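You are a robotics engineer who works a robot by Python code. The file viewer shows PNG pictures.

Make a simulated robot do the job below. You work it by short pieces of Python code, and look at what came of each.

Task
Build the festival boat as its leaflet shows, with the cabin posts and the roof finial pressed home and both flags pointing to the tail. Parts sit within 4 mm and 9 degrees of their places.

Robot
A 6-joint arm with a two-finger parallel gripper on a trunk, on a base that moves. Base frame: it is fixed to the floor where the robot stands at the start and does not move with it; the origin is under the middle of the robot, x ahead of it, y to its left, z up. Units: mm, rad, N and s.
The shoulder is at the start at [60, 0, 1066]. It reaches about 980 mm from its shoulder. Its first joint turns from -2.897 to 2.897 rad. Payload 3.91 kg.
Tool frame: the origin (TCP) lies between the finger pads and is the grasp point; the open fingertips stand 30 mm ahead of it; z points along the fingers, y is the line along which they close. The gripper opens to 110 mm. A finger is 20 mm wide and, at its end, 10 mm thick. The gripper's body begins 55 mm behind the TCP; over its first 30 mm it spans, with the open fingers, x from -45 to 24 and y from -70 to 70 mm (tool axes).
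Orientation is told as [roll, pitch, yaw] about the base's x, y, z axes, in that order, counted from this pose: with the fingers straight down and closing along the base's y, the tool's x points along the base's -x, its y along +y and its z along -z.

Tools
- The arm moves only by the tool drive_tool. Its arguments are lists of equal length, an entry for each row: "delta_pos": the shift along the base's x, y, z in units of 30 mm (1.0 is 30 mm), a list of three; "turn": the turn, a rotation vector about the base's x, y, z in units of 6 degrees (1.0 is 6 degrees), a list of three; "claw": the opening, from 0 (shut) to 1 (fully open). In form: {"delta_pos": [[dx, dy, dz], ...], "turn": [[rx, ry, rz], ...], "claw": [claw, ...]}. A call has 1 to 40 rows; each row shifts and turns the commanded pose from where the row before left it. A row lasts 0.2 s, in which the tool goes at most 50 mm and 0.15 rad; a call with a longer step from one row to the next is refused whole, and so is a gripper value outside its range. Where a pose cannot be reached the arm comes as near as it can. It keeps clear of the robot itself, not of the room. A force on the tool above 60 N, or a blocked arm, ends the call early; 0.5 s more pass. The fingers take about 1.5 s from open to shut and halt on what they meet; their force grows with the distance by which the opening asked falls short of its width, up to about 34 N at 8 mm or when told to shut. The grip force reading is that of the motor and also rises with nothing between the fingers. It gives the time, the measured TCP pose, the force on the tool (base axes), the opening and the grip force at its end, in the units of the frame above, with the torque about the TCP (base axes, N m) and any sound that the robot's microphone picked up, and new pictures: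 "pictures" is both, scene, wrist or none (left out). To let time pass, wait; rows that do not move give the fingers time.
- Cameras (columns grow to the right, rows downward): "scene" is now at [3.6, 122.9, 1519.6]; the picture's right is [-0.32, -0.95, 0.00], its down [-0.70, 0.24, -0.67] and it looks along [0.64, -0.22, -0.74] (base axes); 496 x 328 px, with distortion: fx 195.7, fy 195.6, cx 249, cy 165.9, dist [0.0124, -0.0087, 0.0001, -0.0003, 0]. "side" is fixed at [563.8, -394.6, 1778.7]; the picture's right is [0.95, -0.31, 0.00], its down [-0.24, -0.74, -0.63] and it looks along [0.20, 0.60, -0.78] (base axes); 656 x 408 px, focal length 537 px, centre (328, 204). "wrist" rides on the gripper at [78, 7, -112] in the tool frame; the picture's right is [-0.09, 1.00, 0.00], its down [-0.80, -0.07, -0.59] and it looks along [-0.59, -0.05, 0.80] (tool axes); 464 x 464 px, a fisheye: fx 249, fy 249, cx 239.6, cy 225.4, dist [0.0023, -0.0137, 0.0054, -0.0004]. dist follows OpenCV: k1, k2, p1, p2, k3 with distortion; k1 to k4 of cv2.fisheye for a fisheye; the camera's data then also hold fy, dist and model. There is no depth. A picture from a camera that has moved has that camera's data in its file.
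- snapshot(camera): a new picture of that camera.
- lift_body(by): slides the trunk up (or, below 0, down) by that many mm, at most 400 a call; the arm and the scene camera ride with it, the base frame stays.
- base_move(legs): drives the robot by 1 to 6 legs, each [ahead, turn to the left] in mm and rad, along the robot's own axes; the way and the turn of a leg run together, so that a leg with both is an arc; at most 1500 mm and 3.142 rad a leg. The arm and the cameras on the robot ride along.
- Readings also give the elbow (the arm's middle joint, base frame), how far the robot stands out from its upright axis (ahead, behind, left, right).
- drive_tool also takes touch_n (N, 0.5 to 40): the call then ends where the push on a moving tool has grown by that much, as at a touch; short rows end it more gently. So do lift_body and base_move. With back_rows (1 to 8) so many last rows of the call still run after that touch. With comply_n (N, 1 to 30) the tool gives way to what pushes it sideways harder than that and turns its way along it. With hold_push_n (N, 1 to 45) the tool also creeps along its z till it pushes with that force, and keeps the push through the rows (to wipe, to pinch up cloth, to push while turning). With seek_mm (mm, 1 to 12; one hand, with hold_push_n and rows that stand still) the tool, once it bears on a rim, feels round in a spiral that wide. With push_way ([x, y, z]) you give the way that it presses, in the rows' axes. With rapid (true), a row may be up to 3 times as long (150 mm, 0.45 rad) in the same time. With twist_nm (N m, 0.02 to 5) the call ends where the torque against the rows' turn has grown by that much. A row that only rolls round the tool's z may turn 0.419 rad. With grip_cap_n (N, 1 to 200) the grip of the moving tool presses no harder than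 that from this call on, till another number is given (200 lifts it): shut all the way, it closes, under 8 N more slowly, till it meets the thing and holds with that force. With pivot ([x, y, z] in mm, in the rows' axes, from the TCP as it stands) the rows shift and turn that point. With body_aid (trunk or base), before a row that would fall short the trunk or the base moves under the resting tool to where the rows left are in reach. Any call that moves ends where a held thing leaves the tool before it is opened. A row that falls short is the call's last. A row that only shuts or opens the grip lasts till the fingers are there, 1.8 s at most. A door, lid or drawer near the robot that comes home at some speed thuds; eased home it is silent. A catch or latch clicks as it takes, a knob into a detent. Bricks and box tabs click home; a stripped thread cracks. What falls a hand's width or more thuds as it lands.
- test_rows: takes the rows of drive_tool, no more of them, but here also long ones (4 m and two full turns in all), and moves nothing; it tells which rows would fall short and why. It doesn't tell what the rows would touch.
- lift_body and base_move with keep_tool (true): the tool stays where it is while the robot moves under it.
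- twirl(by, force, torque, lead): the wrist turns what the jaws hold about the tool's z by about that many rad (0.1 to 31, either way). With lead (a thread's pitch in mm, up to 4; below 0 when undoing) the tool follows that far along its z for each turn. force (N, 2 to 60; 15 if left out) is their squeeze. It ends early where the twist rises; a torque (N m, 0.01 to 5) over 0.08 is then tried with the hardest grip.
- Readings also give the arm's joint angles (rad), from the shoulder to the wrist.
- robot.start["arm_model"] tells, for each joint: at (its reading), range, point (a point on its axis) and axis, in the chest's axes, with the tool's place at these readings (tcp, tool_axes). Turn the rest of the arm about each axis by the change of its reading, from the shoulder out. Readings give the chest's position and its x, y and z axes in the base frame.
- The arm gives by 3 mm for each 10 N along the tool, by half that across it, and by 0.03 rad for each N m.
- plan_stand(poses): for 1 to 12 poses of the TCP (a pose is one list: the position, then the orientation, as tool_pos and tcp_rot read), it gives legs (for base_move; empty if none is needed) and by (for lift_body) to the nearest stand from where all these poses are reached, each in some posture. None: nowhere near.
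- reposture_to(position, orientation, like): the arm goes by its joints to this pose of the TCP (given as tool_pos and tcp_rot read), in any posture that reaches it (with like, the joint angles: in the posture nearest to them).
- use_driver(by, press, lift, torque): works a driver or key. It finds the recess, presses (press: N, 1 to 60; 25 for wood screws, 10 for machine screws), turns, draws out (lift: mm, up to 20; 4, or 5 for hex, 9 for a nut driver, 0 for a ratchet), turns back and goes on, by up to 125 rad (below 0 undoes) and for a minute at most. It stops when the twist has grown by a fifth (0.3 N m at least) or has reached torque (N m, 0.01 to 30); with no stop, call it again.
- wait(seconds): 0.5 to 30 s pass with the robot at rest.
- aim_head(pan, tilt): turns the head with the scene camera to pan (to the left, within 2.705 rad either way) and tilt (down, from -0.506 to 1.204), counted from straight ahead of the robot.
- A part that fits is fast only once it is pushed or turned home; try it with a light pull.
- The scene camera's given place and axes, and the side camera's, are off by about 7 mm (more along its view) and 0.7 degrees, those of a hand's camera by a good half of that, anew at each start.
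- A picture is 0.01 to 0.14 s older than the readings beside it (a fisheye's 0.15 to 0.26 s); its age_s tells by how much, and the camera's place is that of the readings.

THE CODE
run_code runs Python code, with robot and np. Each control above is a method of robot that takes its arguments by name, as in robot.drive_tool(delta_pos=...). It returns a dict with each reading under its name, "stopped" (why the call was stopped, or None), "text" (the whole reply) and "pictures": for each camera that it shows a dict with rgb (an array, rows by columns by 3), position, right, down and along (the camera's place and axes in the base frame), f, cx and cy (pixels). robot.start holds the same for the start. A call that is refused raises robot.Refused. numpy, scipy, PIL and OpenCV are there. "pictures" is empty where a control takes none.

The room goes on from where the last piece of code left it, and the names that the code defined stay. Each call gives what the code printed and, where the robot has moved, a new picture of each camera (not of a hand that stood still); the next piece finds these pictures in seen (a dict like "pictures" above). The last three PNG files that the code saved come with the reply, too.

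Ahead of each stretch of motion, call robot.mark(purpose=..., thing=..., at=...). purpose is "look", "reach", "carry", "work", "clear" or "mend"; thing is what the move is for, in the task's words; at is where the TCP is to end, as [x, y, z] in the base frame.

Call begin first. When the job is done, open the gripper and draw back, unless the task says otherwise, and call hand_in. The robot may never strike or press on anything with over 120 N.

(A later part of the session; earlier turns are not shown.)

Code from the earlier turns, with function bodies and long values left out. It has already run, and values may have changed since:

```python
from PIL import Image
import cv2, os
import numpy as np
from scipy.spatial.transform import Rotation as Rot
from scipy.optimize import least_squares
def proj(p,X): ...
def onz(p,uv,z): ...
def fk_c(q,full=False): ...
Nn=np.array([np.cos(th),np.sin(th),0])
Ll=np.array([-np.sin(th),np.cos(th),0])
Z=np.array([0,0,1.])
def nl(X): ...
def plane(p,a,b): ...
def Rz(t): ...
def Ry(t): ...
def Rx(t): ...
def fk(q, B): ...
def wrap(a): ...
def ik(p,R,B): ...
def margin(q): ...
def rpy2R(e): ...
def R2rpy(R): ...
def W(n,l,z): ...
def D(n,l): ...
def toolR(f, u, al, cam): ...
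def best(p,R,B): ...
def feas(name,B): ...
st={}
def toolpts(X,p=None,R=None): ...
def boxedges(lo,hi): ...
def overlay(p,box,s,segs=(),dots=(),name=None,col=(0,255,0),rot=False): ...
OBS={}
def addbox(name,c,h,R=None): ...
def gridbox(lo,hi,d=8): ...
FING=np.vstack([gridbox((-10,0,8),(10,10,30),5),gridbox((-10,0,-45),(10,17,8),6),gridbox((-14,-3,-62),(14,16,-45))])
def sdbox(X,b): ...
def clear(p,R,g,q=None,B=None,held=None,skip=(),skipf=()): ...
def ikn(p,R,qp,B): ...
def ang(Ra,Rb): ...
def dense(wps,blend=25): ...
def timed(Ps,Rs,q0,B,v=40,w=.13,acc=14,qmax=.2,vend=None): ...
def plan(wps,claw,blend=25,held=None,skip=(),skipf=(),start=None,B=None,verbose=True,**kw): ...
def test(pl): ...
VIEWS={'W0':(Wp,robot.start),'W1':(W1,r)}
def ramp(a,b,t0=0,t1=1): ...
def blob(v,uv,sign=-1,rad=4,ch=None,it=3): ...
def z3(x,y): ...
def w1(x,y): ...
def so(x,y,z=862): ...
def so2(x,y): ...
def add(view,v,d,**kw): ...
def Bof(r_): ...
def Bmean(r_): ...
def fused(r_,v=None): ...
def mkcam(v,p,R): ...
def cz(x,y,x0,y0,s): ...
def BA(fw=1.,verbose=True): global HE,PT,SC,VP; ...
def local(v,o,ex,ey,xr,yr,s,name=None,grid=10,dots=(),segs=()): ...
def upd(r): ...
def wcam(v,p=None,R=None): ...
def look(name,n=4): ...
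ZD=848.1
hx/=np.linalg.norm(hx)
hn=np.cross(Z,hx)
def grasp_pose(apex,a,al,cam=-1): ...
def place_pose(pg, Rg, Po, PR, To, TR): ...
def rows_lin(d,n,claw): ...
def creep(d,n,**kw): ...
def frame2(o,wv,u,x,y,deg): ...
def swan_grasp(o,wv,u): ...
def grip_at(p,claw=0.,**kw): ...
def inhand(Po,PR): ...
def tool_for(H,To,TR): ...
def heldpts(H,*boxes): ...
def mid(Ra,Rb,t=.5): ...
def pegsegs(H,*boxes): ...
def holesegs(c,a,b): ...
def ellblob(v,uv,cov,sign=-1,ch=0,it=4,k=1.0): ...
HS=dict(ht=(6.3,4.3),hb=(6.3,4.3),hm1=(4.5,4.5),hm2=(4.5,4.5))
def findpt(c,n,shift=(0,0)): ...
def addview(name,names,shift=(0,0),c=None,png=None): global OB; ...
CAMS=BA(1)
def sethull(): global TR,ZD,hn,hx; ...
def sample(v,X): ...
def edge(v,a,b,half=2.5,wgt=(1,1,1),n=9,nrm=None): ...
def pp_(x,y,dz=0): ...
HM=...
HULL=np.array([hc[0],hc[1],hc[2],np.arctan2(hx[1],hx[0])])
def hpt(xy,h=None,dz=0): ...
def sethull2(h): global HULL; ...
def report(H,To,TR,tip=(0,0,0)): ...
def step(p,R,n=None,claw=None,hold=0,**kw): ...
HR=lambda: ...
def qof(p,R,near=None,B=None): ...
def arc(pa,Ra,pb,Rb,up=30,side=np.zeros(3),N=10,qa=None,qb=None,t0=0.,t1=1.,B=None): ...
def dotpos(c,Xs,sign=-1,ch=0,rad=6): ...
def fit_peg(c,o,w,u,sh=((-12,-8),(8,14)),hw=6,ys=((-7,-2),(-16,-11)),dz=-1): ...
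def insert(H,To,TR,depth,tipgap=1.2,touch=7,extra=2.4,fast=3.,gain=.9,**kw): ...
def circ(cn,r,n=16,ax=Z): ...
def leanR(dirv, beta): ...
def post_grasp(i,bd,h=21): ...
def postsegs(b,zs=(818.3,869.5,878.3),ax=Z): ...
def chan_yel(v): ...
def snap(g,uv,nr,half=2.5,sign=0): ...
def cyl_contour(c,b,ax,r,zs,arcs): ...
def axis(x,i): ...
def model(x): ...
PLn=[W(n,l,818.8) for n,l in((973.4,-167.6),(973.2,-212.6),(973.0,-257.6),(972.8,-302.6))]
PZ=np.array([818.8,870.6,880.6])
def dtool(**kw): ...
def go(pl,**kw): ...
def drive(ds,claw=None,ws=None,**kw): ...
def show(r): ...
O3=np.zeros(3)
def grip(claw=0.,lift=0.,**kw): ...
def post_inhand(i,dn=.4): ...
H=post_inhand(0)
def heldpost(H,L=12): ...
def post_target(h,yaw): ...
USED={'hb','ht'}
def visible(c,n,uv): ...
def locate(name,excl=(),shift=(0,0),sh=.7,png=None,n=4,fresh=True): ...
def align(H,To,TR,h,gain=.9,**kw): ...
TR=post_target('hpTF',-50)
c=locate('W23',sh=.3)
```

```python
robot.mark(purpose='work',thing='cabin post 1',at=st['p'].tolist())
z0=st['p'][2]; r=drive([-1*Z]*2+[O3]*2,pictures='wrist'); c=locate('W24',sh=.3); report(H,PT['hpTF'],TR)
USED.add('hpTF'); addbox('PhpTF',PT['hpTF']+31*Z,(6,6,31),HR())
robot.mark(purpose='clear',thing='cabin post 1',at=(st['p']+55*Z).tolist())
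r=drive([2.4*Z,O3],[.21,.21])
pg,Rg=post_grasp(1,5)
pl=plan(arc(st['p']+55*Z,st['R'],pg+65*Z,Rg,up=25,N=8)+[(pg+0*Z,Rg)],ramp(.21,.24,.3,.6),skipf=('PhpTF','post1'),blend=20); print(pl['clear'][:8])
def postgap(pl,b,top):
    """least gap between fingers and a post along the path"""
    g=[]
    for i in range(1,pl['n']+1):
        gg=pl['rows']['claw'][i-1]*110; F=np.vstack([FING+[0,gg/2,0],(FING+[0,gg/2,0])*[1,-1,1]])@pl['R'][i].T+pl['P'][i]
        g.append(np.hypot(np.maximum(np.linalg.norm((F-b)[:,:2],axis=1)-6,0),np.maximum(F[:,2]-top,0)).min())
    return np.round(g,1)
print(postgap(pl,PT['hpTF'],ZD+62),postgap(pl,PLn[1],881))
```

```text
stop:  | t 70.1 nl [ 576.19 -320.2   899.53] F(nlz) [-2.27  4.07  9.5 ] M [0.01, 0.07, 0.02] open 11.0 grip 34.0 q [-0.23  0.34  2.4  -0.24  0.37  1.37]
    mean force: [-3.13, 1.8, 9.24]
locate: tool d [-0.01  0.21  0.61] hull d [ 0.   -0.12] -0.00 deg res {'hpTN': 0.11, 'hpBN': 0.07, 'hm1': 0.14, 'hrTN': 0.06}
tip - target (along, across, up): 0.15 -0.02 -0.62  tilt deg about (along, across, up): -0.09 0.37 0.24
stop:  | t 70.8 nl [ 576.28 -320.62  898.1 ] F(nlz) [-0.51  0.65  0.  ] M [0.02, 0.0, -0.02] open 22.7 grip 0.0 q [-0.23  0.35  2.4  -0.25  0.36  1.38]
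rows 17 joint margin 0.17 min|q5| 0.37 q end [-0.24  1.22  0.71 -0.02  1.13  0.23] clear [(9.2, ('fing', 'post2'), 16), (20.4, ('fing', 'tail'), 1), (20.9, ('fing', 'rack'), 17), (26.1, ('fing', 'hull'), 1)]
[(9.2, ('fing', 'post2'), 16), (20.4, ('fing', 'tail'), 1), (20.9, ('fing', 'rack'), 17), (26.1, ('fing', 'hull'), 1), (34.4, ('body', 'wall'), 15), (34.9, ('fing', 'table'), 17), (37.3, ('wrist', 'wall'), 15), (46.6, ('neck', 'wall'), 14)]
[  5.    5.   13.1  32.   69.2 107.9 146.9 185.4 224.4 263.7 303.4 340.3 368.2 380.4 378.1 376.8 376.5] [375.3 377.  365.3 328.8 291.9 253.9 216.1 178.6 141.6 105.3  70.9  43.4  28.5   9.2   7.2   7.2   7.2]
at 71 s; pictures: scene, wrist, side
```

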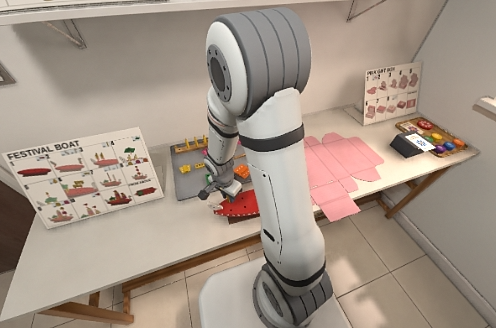

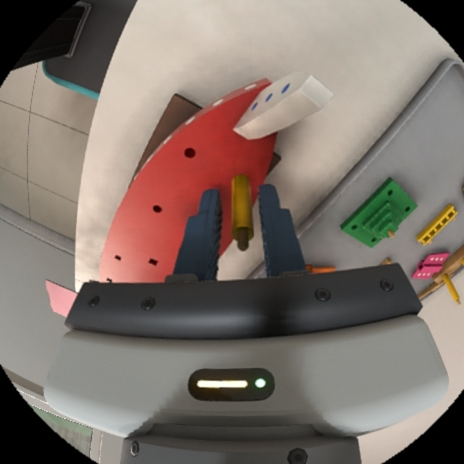

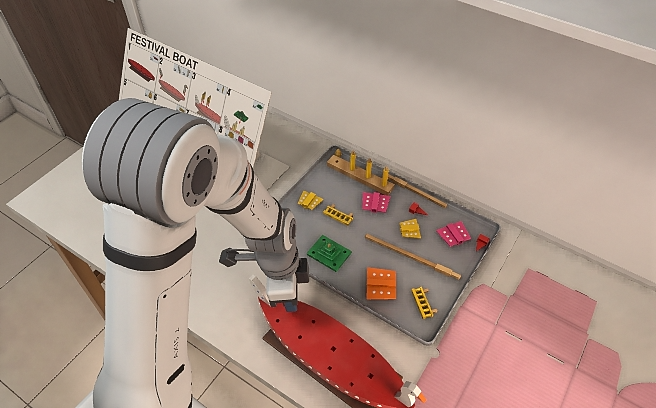

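```python
def reach_post(i,bd,frm,name):
    pg,Rg=post_grasp(i,bd)
    pl=plan(arc(st['p']+55*Z,st['R'],pg+72*Z,Rg,up=22,N=8)+[(pg,Rg)],ramp(.21,.25,.3,.6),skipf=('P'+frm,'post%d'%i),blend=20,acc=10)
    g1,g2=postgap(pl,PT[frm],ZD+62).min(),postgap(pl,PLn[i],881).min(); print(g1,g2); assert min(g1,g2,pl['clear'][0][0])>3.5
    robot.mark(purpose='reach',thing='cabin post %d'%(i+1),at=pg.tolist())
    go(pl,pictures='wrist'); c=look(name); return pg,Rg,c
def rackfix(c,holes):
    """shift the tool's estimate so that the rack's empty holes fit"""
    d=np.mean([PLn[k]-onz(c,blob(c,proj(c,PLn[k])[0],-1,7,0),PLn[k][2])[0] for k in holes],0); print('rack fix',nl(d)[0]); return d
pg,Rg,c=reach_post(1,5,'hpTF','W25'); d=rackfix(c,[0]); print(nl(st['p']+d-pg))
c['position']=c['position']+d
overlay(c,(160,140,340,290),6,postsegs(PLn[1],PZ)+postsegs(PLn[2],PZ)+circ(PLn[0],3.5),name='a.png');
```

```text
rows 19 joint margin 0.17 min|q5| 0.37 q end [-0.24  1.22  0.71 -0.02  1.13  0.23] clear [(8.6, ('fing', 'post2'), 17), (20.3, ('fing', 'tail'), 1), (20.9, ('fing', 'rack'), 19), (23.6, ('fing', 'hull'), 1)]
5.0 7.7
stop:  | t 75.0 nl [ 970.61 -212.07  870.3 ] F(nlz) [-0.03  0.28 -0.2 ] M [-0.02, 0.02, -0.02] open 26.7 grip 0.1 q [-0.24  1.22  0.71 -0.02  1.12  0.23]
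   off target nlz [0.02 0.53 0.62] deg 0.33
rack fix [ 0.42 -0.26  0.  ]
[[0.44 0.28 0.62]]
at 75 s; pictures: scene, wrist, side, a.png
```

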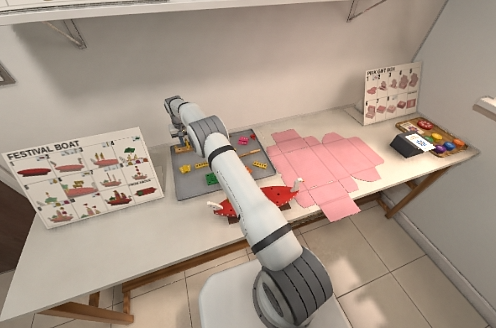

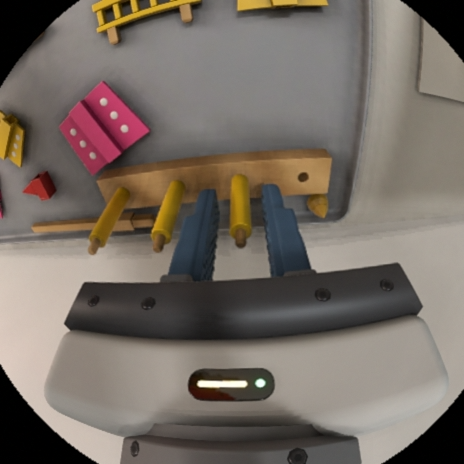

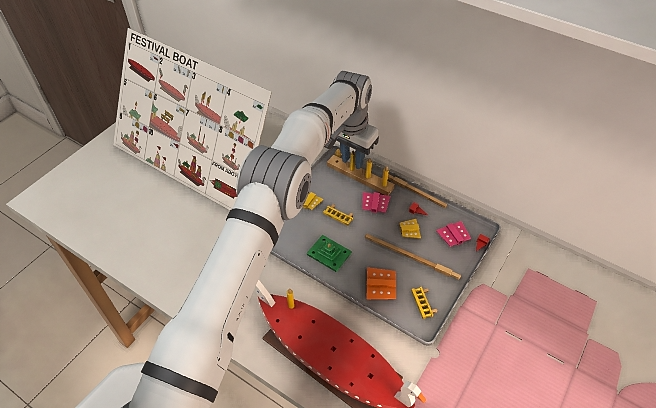

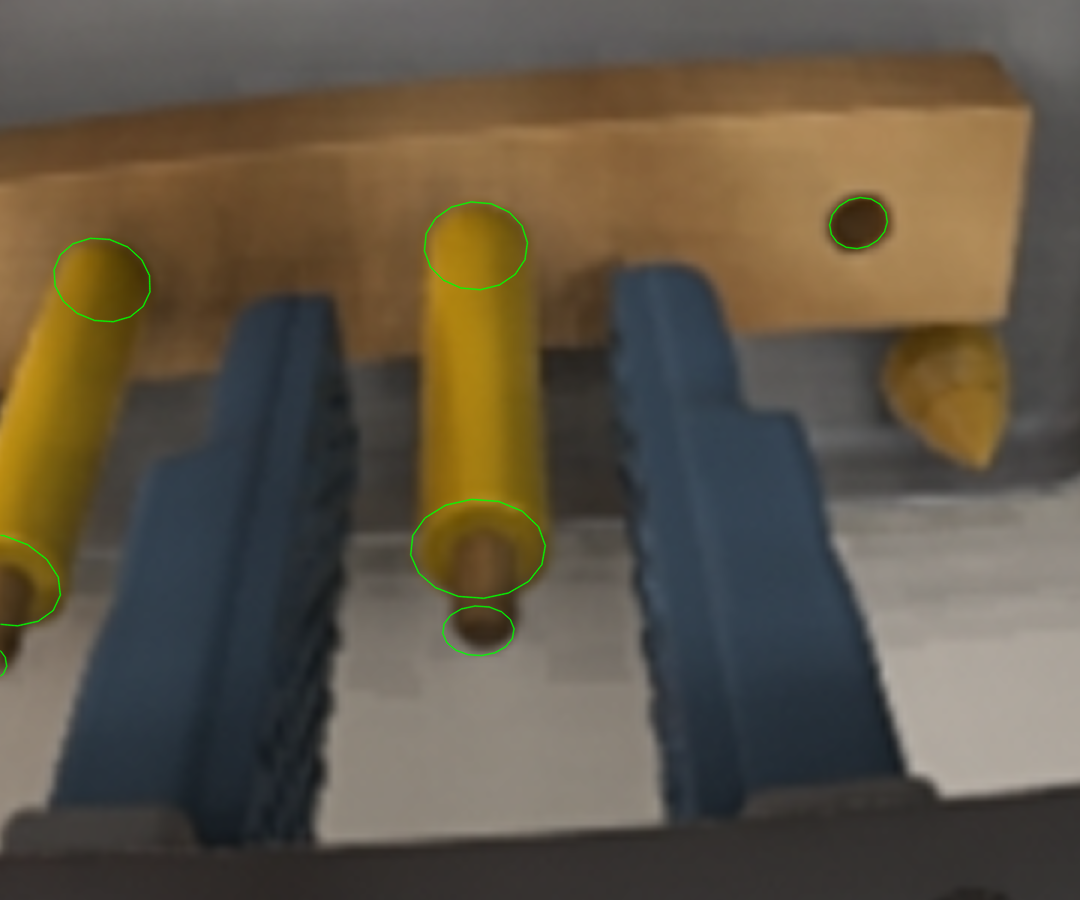

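```python
def carry_post(i,h,yaw,holes,name,side=O3):
    global H,TR
    c=look(name+'a'); d=rackfix(c,holes); st['p']=st['p']+d; H=post_inhand(i,0); st['p']=st['p']-d; print(H[0])
    im1=overlay(wcam(VIEWS[name+'a'][0]),(200,150,280,270),7,heldpost(H))
    OBS.pop('post%d'%i,None); HP=heldpts(H,((-6,-6,-12),(6,6,52)))
    TR=post_target(h,yaw); pq,Rq=tool_for(H,PT[h],TR)
    pl=plan([(st['p']+32*Z,st['R'])]+arc(st['p']+58*Z-14*Nn,st['R'],pq+88*Z,Rq,up=12,side=side,N=8)+[(pq+16*Z,Rq)],0,held=HP,skipf=('rack',),blend=18,acc=9); print(pl['clear'][:6]); test(pl)
    assert pl['clear'][0][0]>2.5 and pl['margin']>.02
    robot.mark(purpose='carry',thing='cabin post %d'%(i+1),at=pq.tolist())
    go(pl); c=locate(name,excl=(h,)); report(H,PT[h],TR,(0,0,-12))
    im2=overlay(c,(200,150,280,270),7,heldpost(H)+circ(PT[h],3.5)); Image.fromarray(np.hstack([im1,im2])).save('a.png')
r=grip(0,pictures='wrist')
carry_post(1,'hpBF',-10,[0],'W26')
```

```text
stop:  | t 76.0 nl [ 971.49 -212.16  871.38] F(nlz) [0.26 0.17 0.  ] M [0.03, 0.01, 0.02] open 10.8 grip 34.3 q [-0.24  1.22  0.71 -0.02  1.12  0.23]
    mean force: [0.29, -0.1, -0.29]
rack fix [-1.31 -0.49  0.  ]
[ 1.83  0.   52.63]
rows 20 joint margin 0.12 min|q5| 0.34 q end [-0.04  0.26  2.45 -0.07  0.34  0.32] clear [(4.0, ('held', 'hull'), 20), (8.2, ('held', 'table'), 1), (17.4, ('fing', 'post2'), 1), (24.9, ('fing', 'PhpTF'), 20)]
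[(4.0, ('held', 'hull'), 20), (8.2, ('held', 'table'), 1), (17.4, ('fing', 'post2'), 1), (24.9, ('fing', 'PhpTF'), 20), (31.5, ('held', 'post2'), 4), (33.7, ('body', 'wall'), 1)]
every row is in reach
stop:  | t 80.3 nl [ 570.17 -376.11  918.68] F(nlz) [-1.3   0.13  0.1 ] M [0.03, 0.0, -0.02] open 10.8 grip 34.3 q [-0.04  0.26  2.45 -0.07  0.34  0.33]
   off target nlz [-0.92 -0.43  0.48] deg 0.14
locate: tool d [-0.13  0.03  1.42] hull d [ 0.41 -0.09] 0.06 deg res {'hpTN': 0.08, 'hpBN': 0.15, 'hm1': 0.11, 'hm2': 0.09, 'hrTF': 0.08, 'hrTN': 0.04, 'hrBF': 0.09, 'hrBN': 0.06}
tip - target (along, across, up): 0.66 -1.45 5.73  tilt deg about (along, across, up): 0.08 -0.08 0.08
at 80 s; pictures: scene, wrist, side, a.png
```

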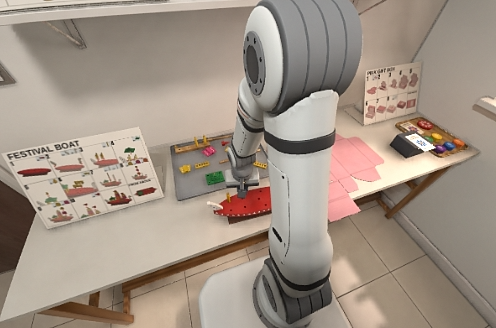

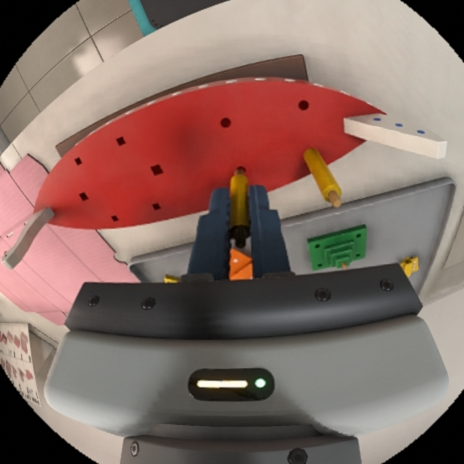

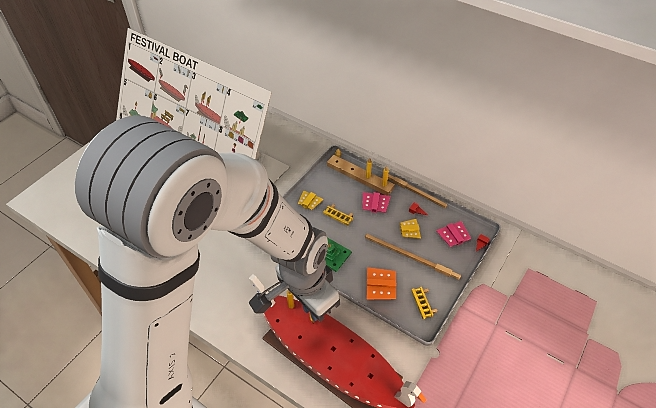

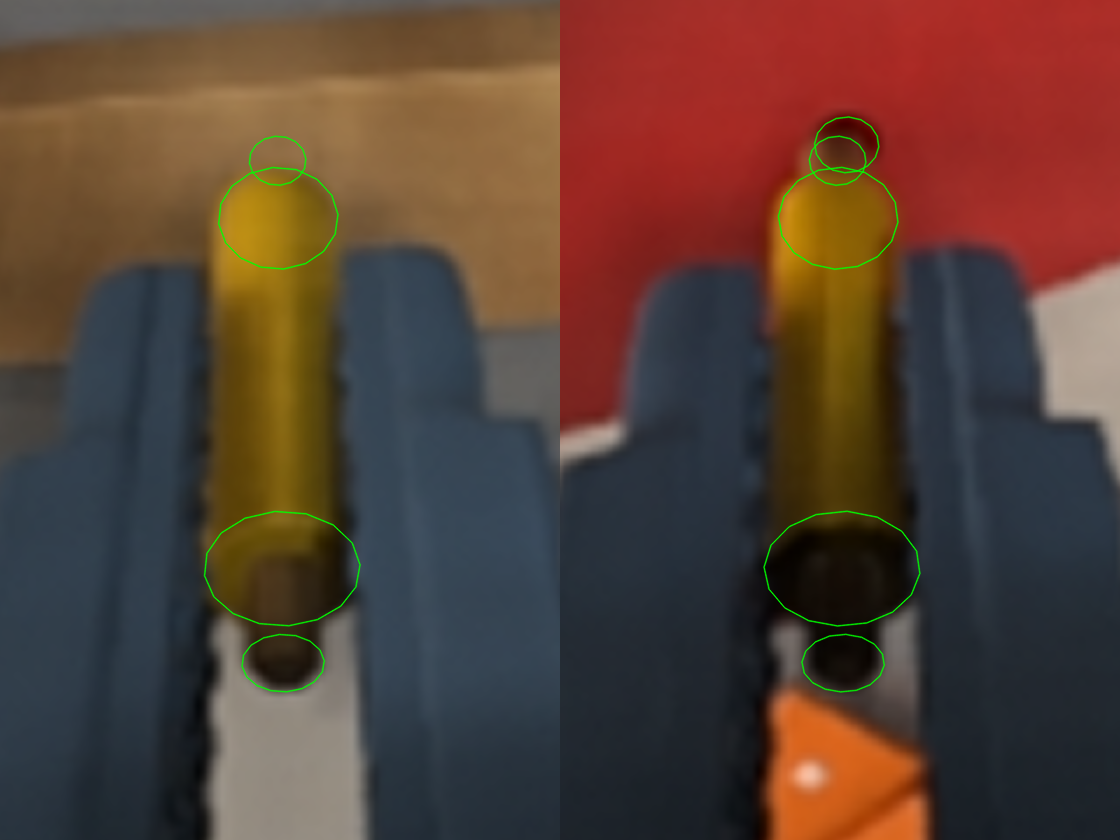

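```python
def press_post(h,name,gain=.85):
    robot.mark(purpose='work',thing='cabin post into the deck',at=tool_for(H,PT[h],TR)[0].tolist())
    pq,Rq=tool_for(H,PT[h],TR); d=pq+13.2*Z-st['p']; d[:2]*=gain; w=Rot.from_matrix(Rq@st['R'].T).as_rotvec()
    ds=[d/2]*2+[-1.2*Z]*3+[-2*Z]*3+[-1.2*Z]*5
    r=drive(ds,ws=[w/2]*2+[O3]*(len(ds)-2),touch_n=12,pictures='wrist')
    c=locate(name,excl=(h,),sh=.4); report(H,PT[h],TR)
    overlay(c,(200,150,280,270),7,heldpost(H)+circ(PT[h],6),name='a.png'); return r
H=(np.array([2.2,-.3,52.1]),H[1]); report(H,PT['hpBF'],TR,(0,0,-12))
r=press_post('hpBF','W27')
```

```text
tip - target (along, across, up): 0.88 -1.92 6.22  tilt deg about (along, across, up): 0.08 -0.08 0.08
stop:  | t 83.1 nl [ 571.84 -375.21  900.77] F(nlz) [-1.15 -1.13 10.2 ] M [-0.03, 0.06, 0.01] open 10.8 grip 33.8 q [-0.04  0.31  2.45 -0.09  0.29  0.34]
    heard: snap
locate: tool d [-0.05 -0.24  0.46] hull d [0.05 0.24] -0.06 deg res {'hpTN': 0.05, 'hpBN': 0.13, 'hm1': 0.08, 'hm2': 0.14, 'hrTF': 0.1, 'hrTN': 0.1, 'hrBF': 0.13, 'hrBN': 0.02}
tip - target (along, across, up): 0.17 -0.05 -0.47  tilt deg about (along, across, up): 0.19 -0.06 0.08
at 83 s; pictures: scene, wrist, side, a.png
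```

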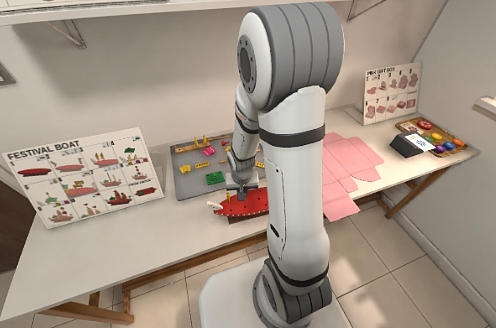

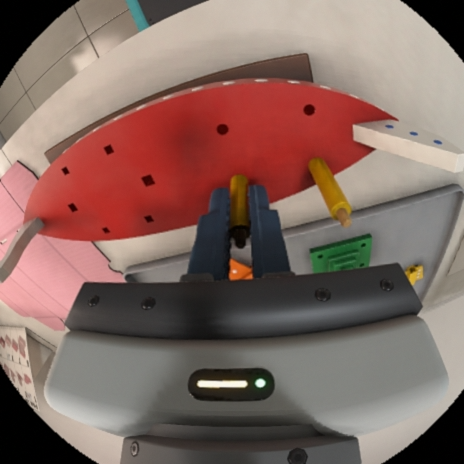

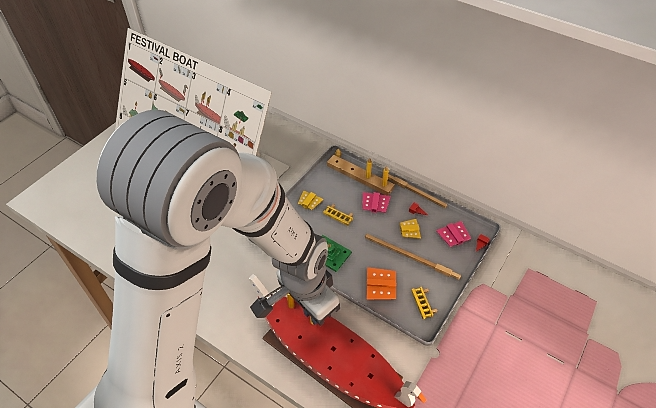

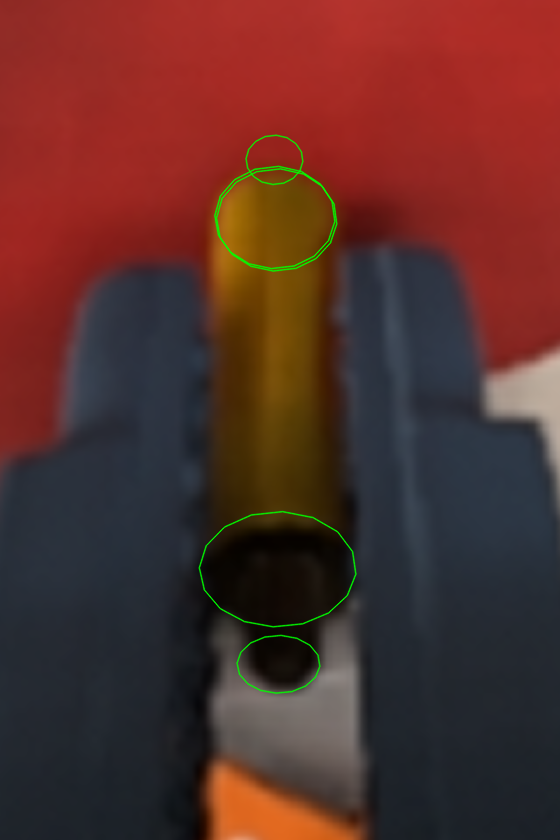

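```python
def release_post(h):
    USED.add(h); addbox('P'+h,PT[h]+31*Z,(6,6,31),HR())
    robot.mark(purpose='clear',thing='cabin post',at=(st['p']+55*Z).tolist())
    return drive([2.4*Z,O3],[.2,.2])
def rackfix(c,holes):
    uv=np.array([blob(c,proj(c,PLn[k])[0],-1,7,0) for k in holes])
    def res(d):
        c2=dict(c); c2['position']=c['position']+d; return np.r_[(proj(c2,[PLn[k] for k in holes])-uv).ravel()/.25,d/.6]
    d=least_squares(res,O3).x; print('rack fix',nl(d)[0]); return d
release_post('hpBF')
pg,Rg,c=reach_post(2,2,'hpBF','W28'); d=rackfix(c,[0,1]); print(nl(st['p']+d-pg))
c['position']=c['position']+d
overlay(c,(160,140,380,290),6,postsegs(PLn[2],PZ)+postsegs(PLn[3],PZ)+circ(PLn[0],3.5)+circ(PLn[1],3.5),name='a.png');
```

```text
stop:  | t 83.8 nl [ 571.75 -375.5   899.92] F(nlz) [0.2 0.1 0.9] M [-0.02, -0.03, 0.0] open 21.6 grip 0.1 q [-0.04  0.31  2.45 -0.09  0.29  0.34]
rows 19 joint margin 0.11 min|q5| 0.29 q end [-0.18  1.24  0.67 -0.01  1.2   0.16] clear [(8.6, ('fing', 'post3'), 17), (18.4, ('fing', 'PhpTF'), 1), (21.5, ('fing', 'rack'), 19), (25.2, ('wrist', 'wall'), 16)]
5.5 7.7
stop:  | t 88.1 nl [ 972.69 -257.24  869.36] F(nlz) [-0.69  0.42  0.2 ] M [0.01, 0.02, 0.02] open 27.8 grip 0.0 q [-0.18  1.24  0.66  0.    1.21  0.17]
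   off target nlz [ 0.73  0.36 -0.42] deg 0.58
rack fix [-1.18  0.31 -0.55]
[[-0.45  0.67 -0.97]]
at 88 s; pictures: scene, wrist, side, a.png
```

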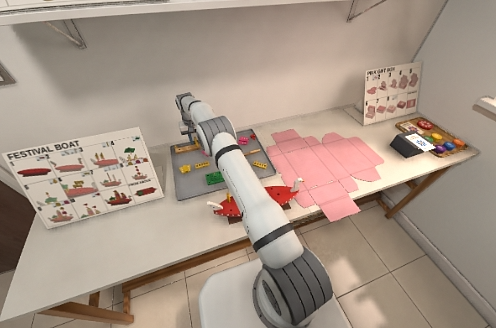

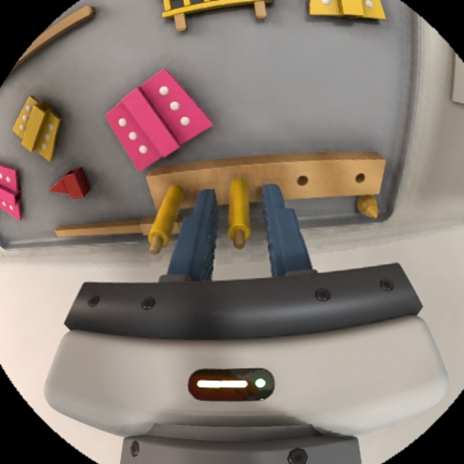

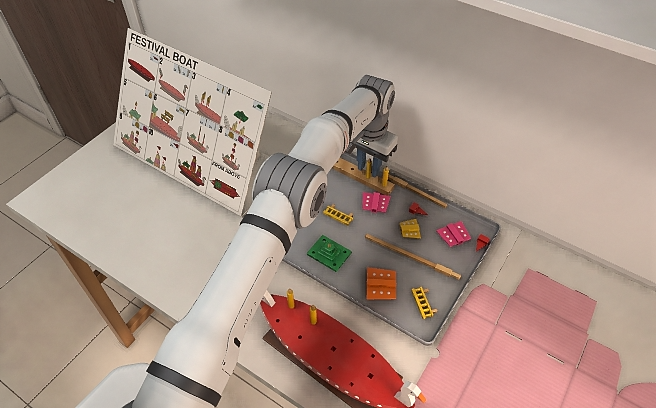

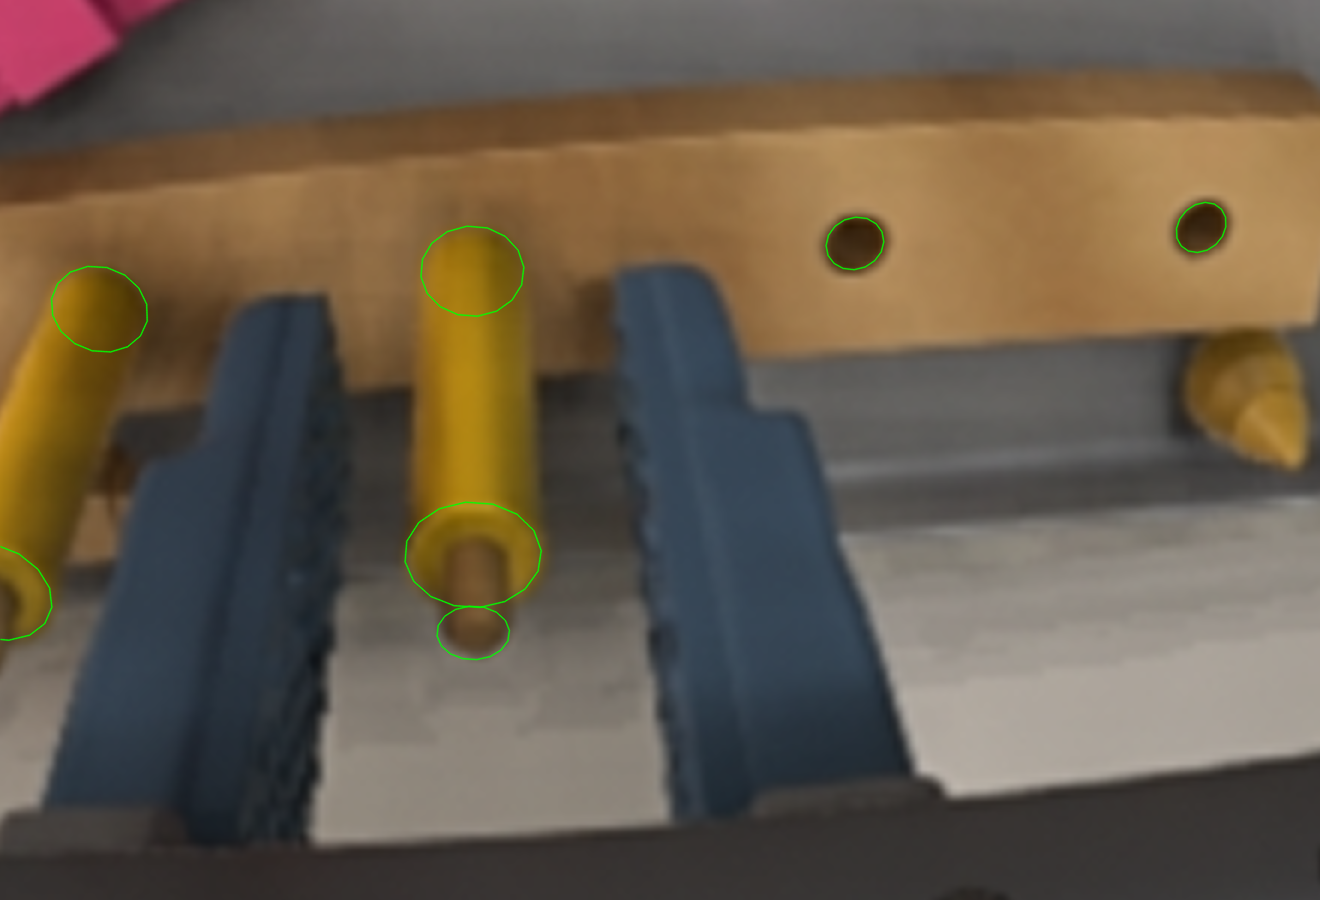

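```python
r=grip(0,pictures='wrist')
_pi=post_inhand
def post_inhand(i,dn=0):
    Hp,R=_pi(i,dn); Hp[1]=-.3; return Hp,R
carry_post(2,'hpTN',25,[0,1],'W29')
```

```text
stop:  | t 89.0 nl [ 973.33 -256.98  869.78] F(nlz) [0.11 0.3  0.8 ] M [-0.04, -0.01, 0.03] open 10.7 grip 33.3 q [-0.18  1.24  0.65 -0.    1.21  0.16]
    mean force: [0.49, -0.61, 0.04]
rack fix [-0.96 -0.11 -0.65]
[ 0.93 -0.3  50.32]
rows 20 joint margin 0.07 min|q5| 0.38 q end [-0.2   0.24  2.49  0.02  0.38 -0.21] clear [(4.0, ('held', 'hull'), 20), (9.0, ('held', 'table'), 1), (11.9, ('held', 'PhpTF'), 14), (13.7, ('fing', 'tail'), 18)]
[(4.0, ('held', 'hull'), 20), (9.0, ('held', 'table'), 1), (11.9, ('held', 'PhpTF'), 14), (13.7, ('fing', 'tail'), 18), (17.6, ('fing', 'post3'), 1), (18.1, ('fing', 'PhpTF'), 18)]
every row is in reach
stop:  | t 93.4 nl [ 536.13 -318.87  914.52] F(nlz) [ 0.26  0.17 -0.7 ] M [0.0, -0.01, -0.01] open 10.7 grip 33.9 q [-0.2   0.24  2.5   0.02  0.37 -0.2 ]
   off target nlz [-1.36 -0.19 -1.43] deg 0.13
locate: tool d [ 0.06 -0.09  0.2 ] hull d [-0.19  0.28] 0.05 deg res {'hpBN': 0.07, 'hm1': 0.13, 'hm2': 0.14, 'hrTF': 0.04, 'hrTN': 0.07, 'hrBF': 0.08, 'hrBN': 0.04}
tip - target (along, across, up): 0.90 -1.29 3.01  tilt deg about (along, across, up): -0.01 0.03 -0.13
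at 93 s; pictures: scene, wrist, side, a.png
```

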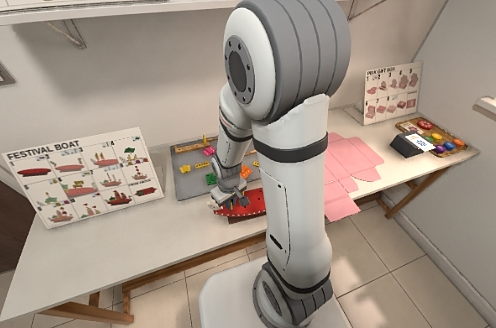

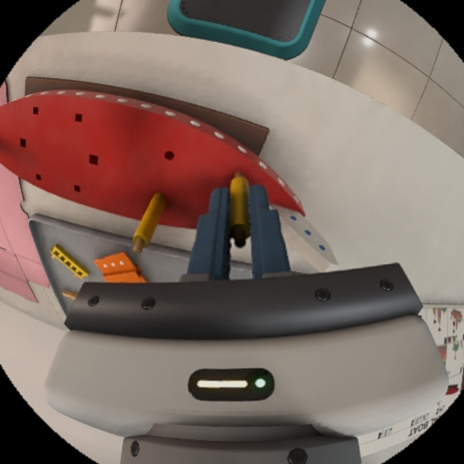

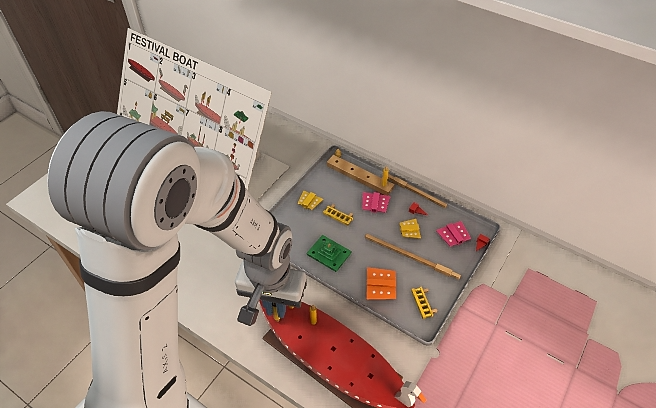

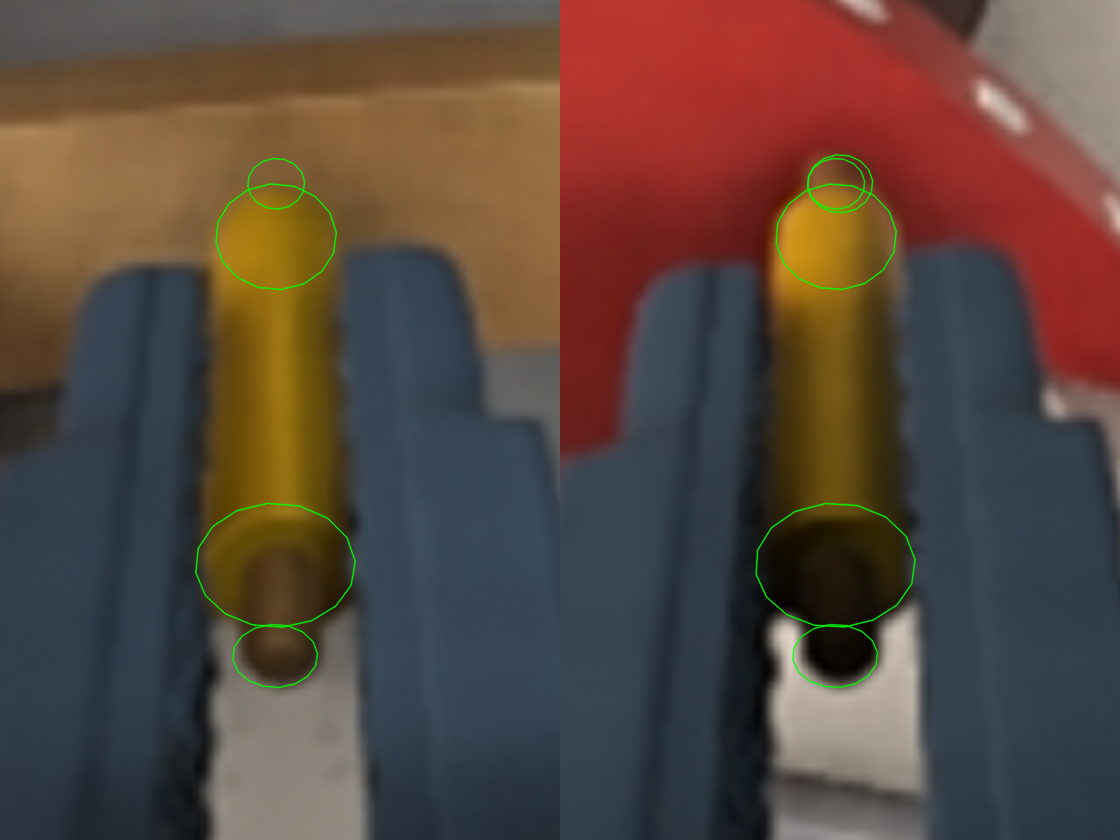

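```python
r=press_post('hpTN','W30')
```

```text
stop:  | t 96.3 nl [ 537.01 -318.46  899.  ] F(nlz) [ 1.78 -1.78  1.6 ] M [0.02, -0.05, 0.0] open 10.7 grip 33.9 q [-0.2   0.29  2.5   0.01  0.32 -0.2 ]
    heard: snap
locate: tool d [0.19 0.02 0.54] hull d [-0.19 -0.02] 0.15 deg res {'hpBN': 0.15, 'hm1': 0.09, 'hm2': 0.17, 'hrTF': 0.13, 'hrTN': 0.15, 'hrBF': 0.13, 'hrBN': 0.17}
tip - target (along, across, up): -0.05 0.63 -0.41  tilt deg about (along, across, up): 0.16 -0.01 -0.03
at 96 s; pictures: scene, wrist, side, a.png
```

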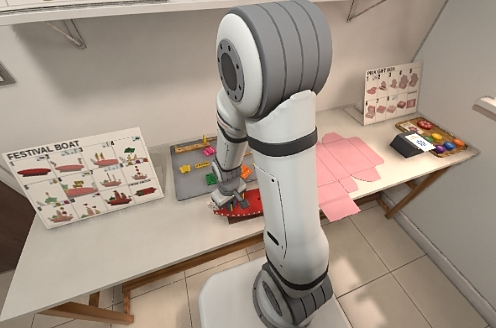

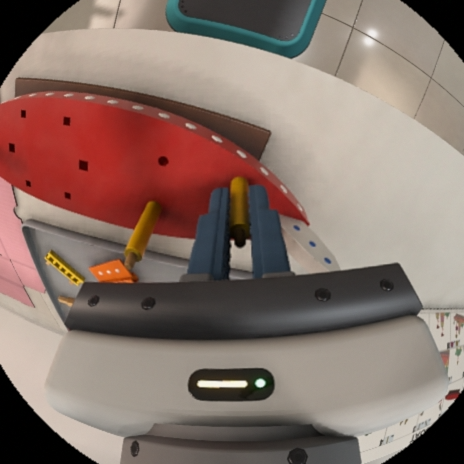

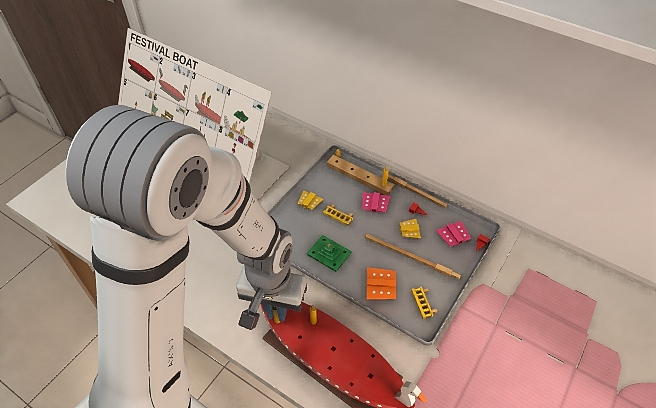

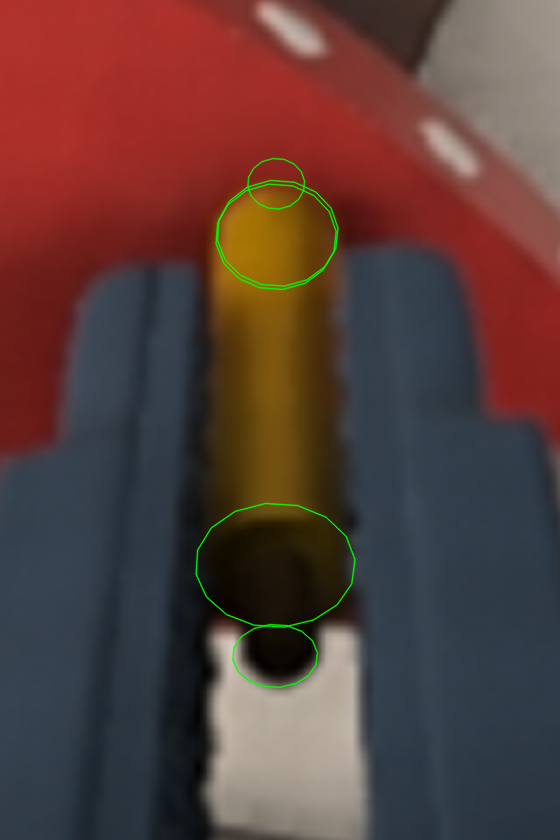

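```python
r=drive([-1.2*Z,-1.2*Z,O3]); 
release_post('hpTN')
pg,Rg,c=reach_post(3,1,'hpTN','W31'); d=rackfix(c,[0,1,2]); print(nl(st['p']+d-pg))
c['position']=c['position']+d
overlay(c,(60,100,420,290),4,postsegs(PLn[3],PZ)+circ(PLn[0],3.5)+circ(PLn[1],3.5)+circ(PLn[2],3.5),name='a.png');
```

```text
stop:  | t 97.0 nl [ 537.47 -318.6   898.44] F(nlz) [-0.42 -0.05  8.8 ] M [0.0, -0.02, -0.03] open 10.7 grip 33.7 q [-0.2   0.29  2.5   0.02  0.32 -0.2 ]
stop:  | t 98.0 nl [ 537.53 -318.14  898.36] F(nlz) [-0.49 -0.63  0.4 ] M [-0.02, 0.01, -0.02] open 21.8 grip 0.1 q [-0.2   0.29  2.5   0.02  0.32 -0.2 ]
rows 20 joint margin 0.07 min|q5| 0.32 q end [-0.12  1.22  0.7  -0.    1.2   0.1 ] clear [(13.1, ('fing', 'tail'), 1), (16.0, ('fing', 'PhpTF'), 4), (21.3, ('wrist', 'wall'), 17), (21.6, ('fing', 'rack'), 20)]
5.2 7.7
stop:  | t 102.5 nl [ 973.14 -304.25  868.63] F(nlz) [-1.14 -0.63  0.5 ] M [-0.02, -0.03, 0.0] open 26.9 grip 0.1 q [-0.12  1.23  0.68 -0.    1.22  0.1 ]
   off target nlz [ 0.87 -1.65 -1.16] deg 0.21
rack fix [ 0.4  -0.06  0.17]
[[ 1.27 -1.71 -0.99]]
at 103 s; pictures: scene, wrist, side, a.png
```

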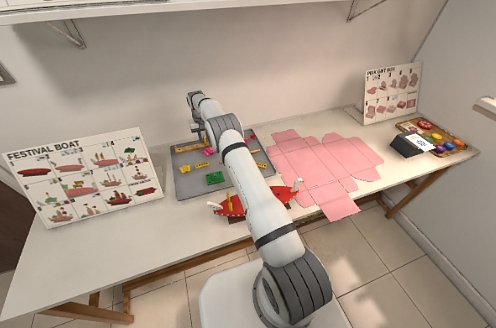

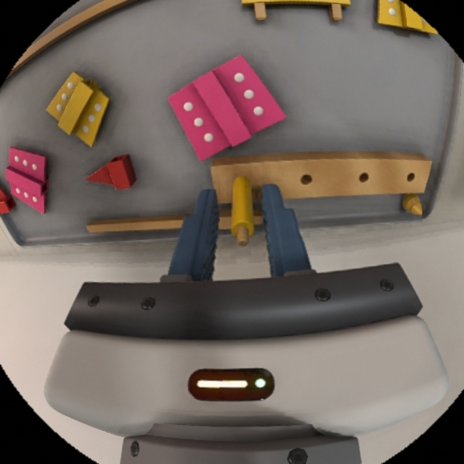

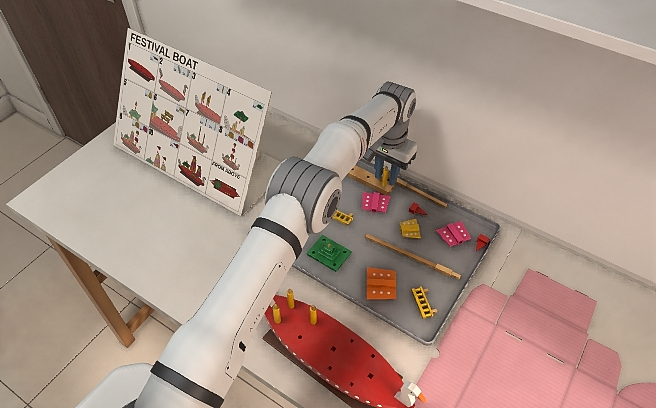

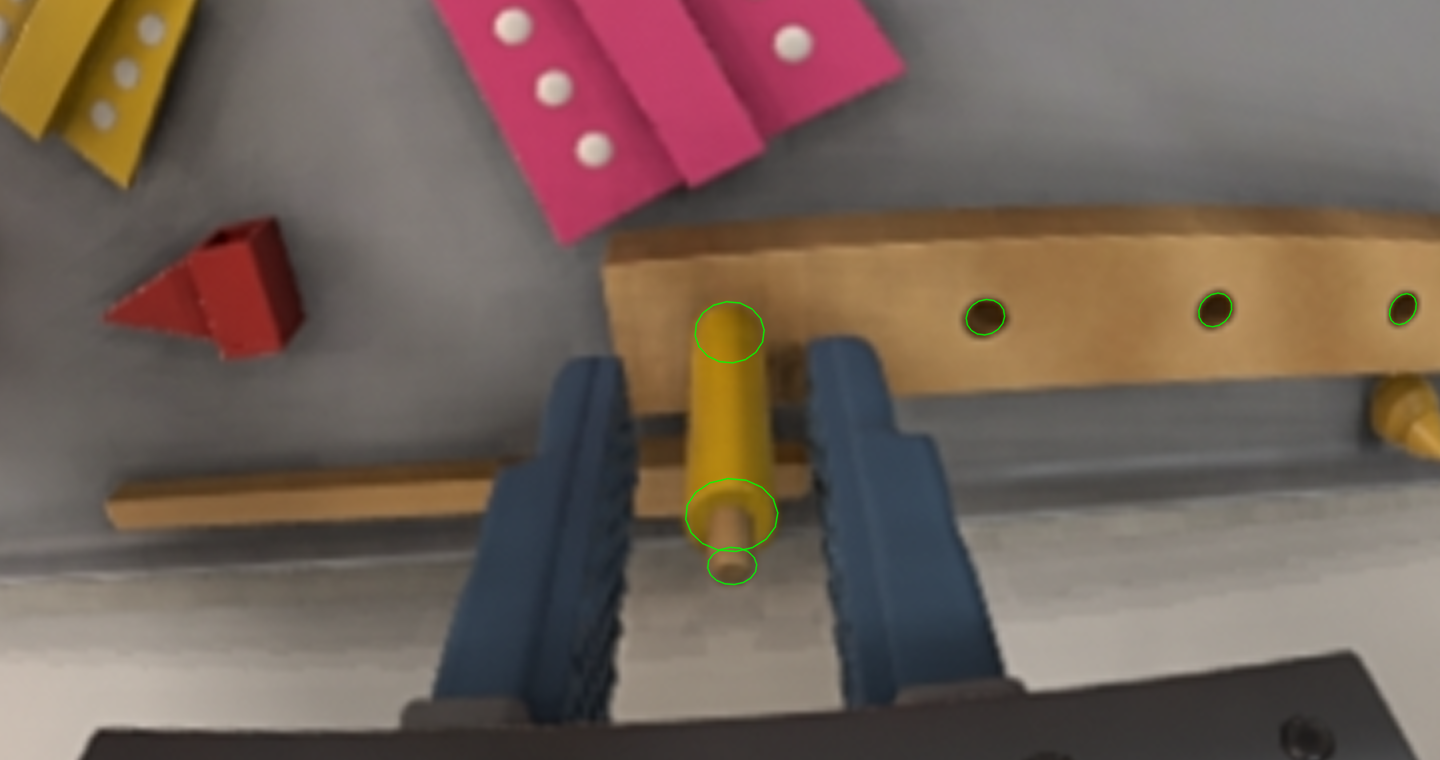

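```python
CAMS['W31']=c
r=drive([1.1*Ll,O3,O3],[.25,0,0],pictures='wrist')
carry_post(3,'hpBN',15,[0,1,2],'W32',side=-45*Ll)
```

```text
stop:  | t 103.6 nl [ 972.89 -301.72  868.61] F(nlz) [0.93 0.54 0.1 ] M [0.0, -0.03, 0.01] open 10.9 grip 34.0 q [-0.12  1.23  0.68 -0.    1.21  0.1 ]
    mean force: [-0.39, 0.01, 0.03]
rack fix [-0.08 -0.8  -0.1 ]
[ 0.78 -0.3  49.7 ]
rows 20 joint margin 0.06 min|q5| 0.39 q end [-0.03  0.23  2.51  0.01  0.39 -0.2 ] clear [(4.0, ('held', 'hull'), 20), (8.6, ('held', 'table'), 1), (11.8, ('held', 'PhpBF'), 14), (20.3, ('wrist', 'wall'), 1)]
[(4.0, ('held', 'hull'), 20), (8.6, ('held', 'table'), 1), (11.8, ('held', 'PhpBF'), 14), (20.3, ('wrist', 'wall'), 1), (21.3, ('fing', 'PhpBF'), 18), (24.4, ('fing', 'PhpTN'), 19)]
every row is in reach
stop:  | t 107.9 nl [ 533.12 -373.12  916.6 ] F(nlz) [-0.75 -0.3  -0.2 ] M [0.0, 0.01, 0.01] open 10.9 grip 34.2 q [-0.03  0.23  2.51  0.01  0.39 -0.2 ]
   off target nlz [-0.81  0.    1.26] deg 0.32
locate: tool d [-0.04 -0.21  1.28] hull d [0.15 0.66] -0.10 deg res {'hm1': 0.08, 'hm2': 0.18, 'hrTF': 0.26, 'hrTN': 0.14, 'hrBF': 0.08, 'hrBN': 0.05}
tip - target (along, across, up): 0.72 -1.34 6.20  tilt deg about (along, across, up): -0.11 0.03 0.28
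at 108 s; pictures: scene, wrist, side, a.png
```

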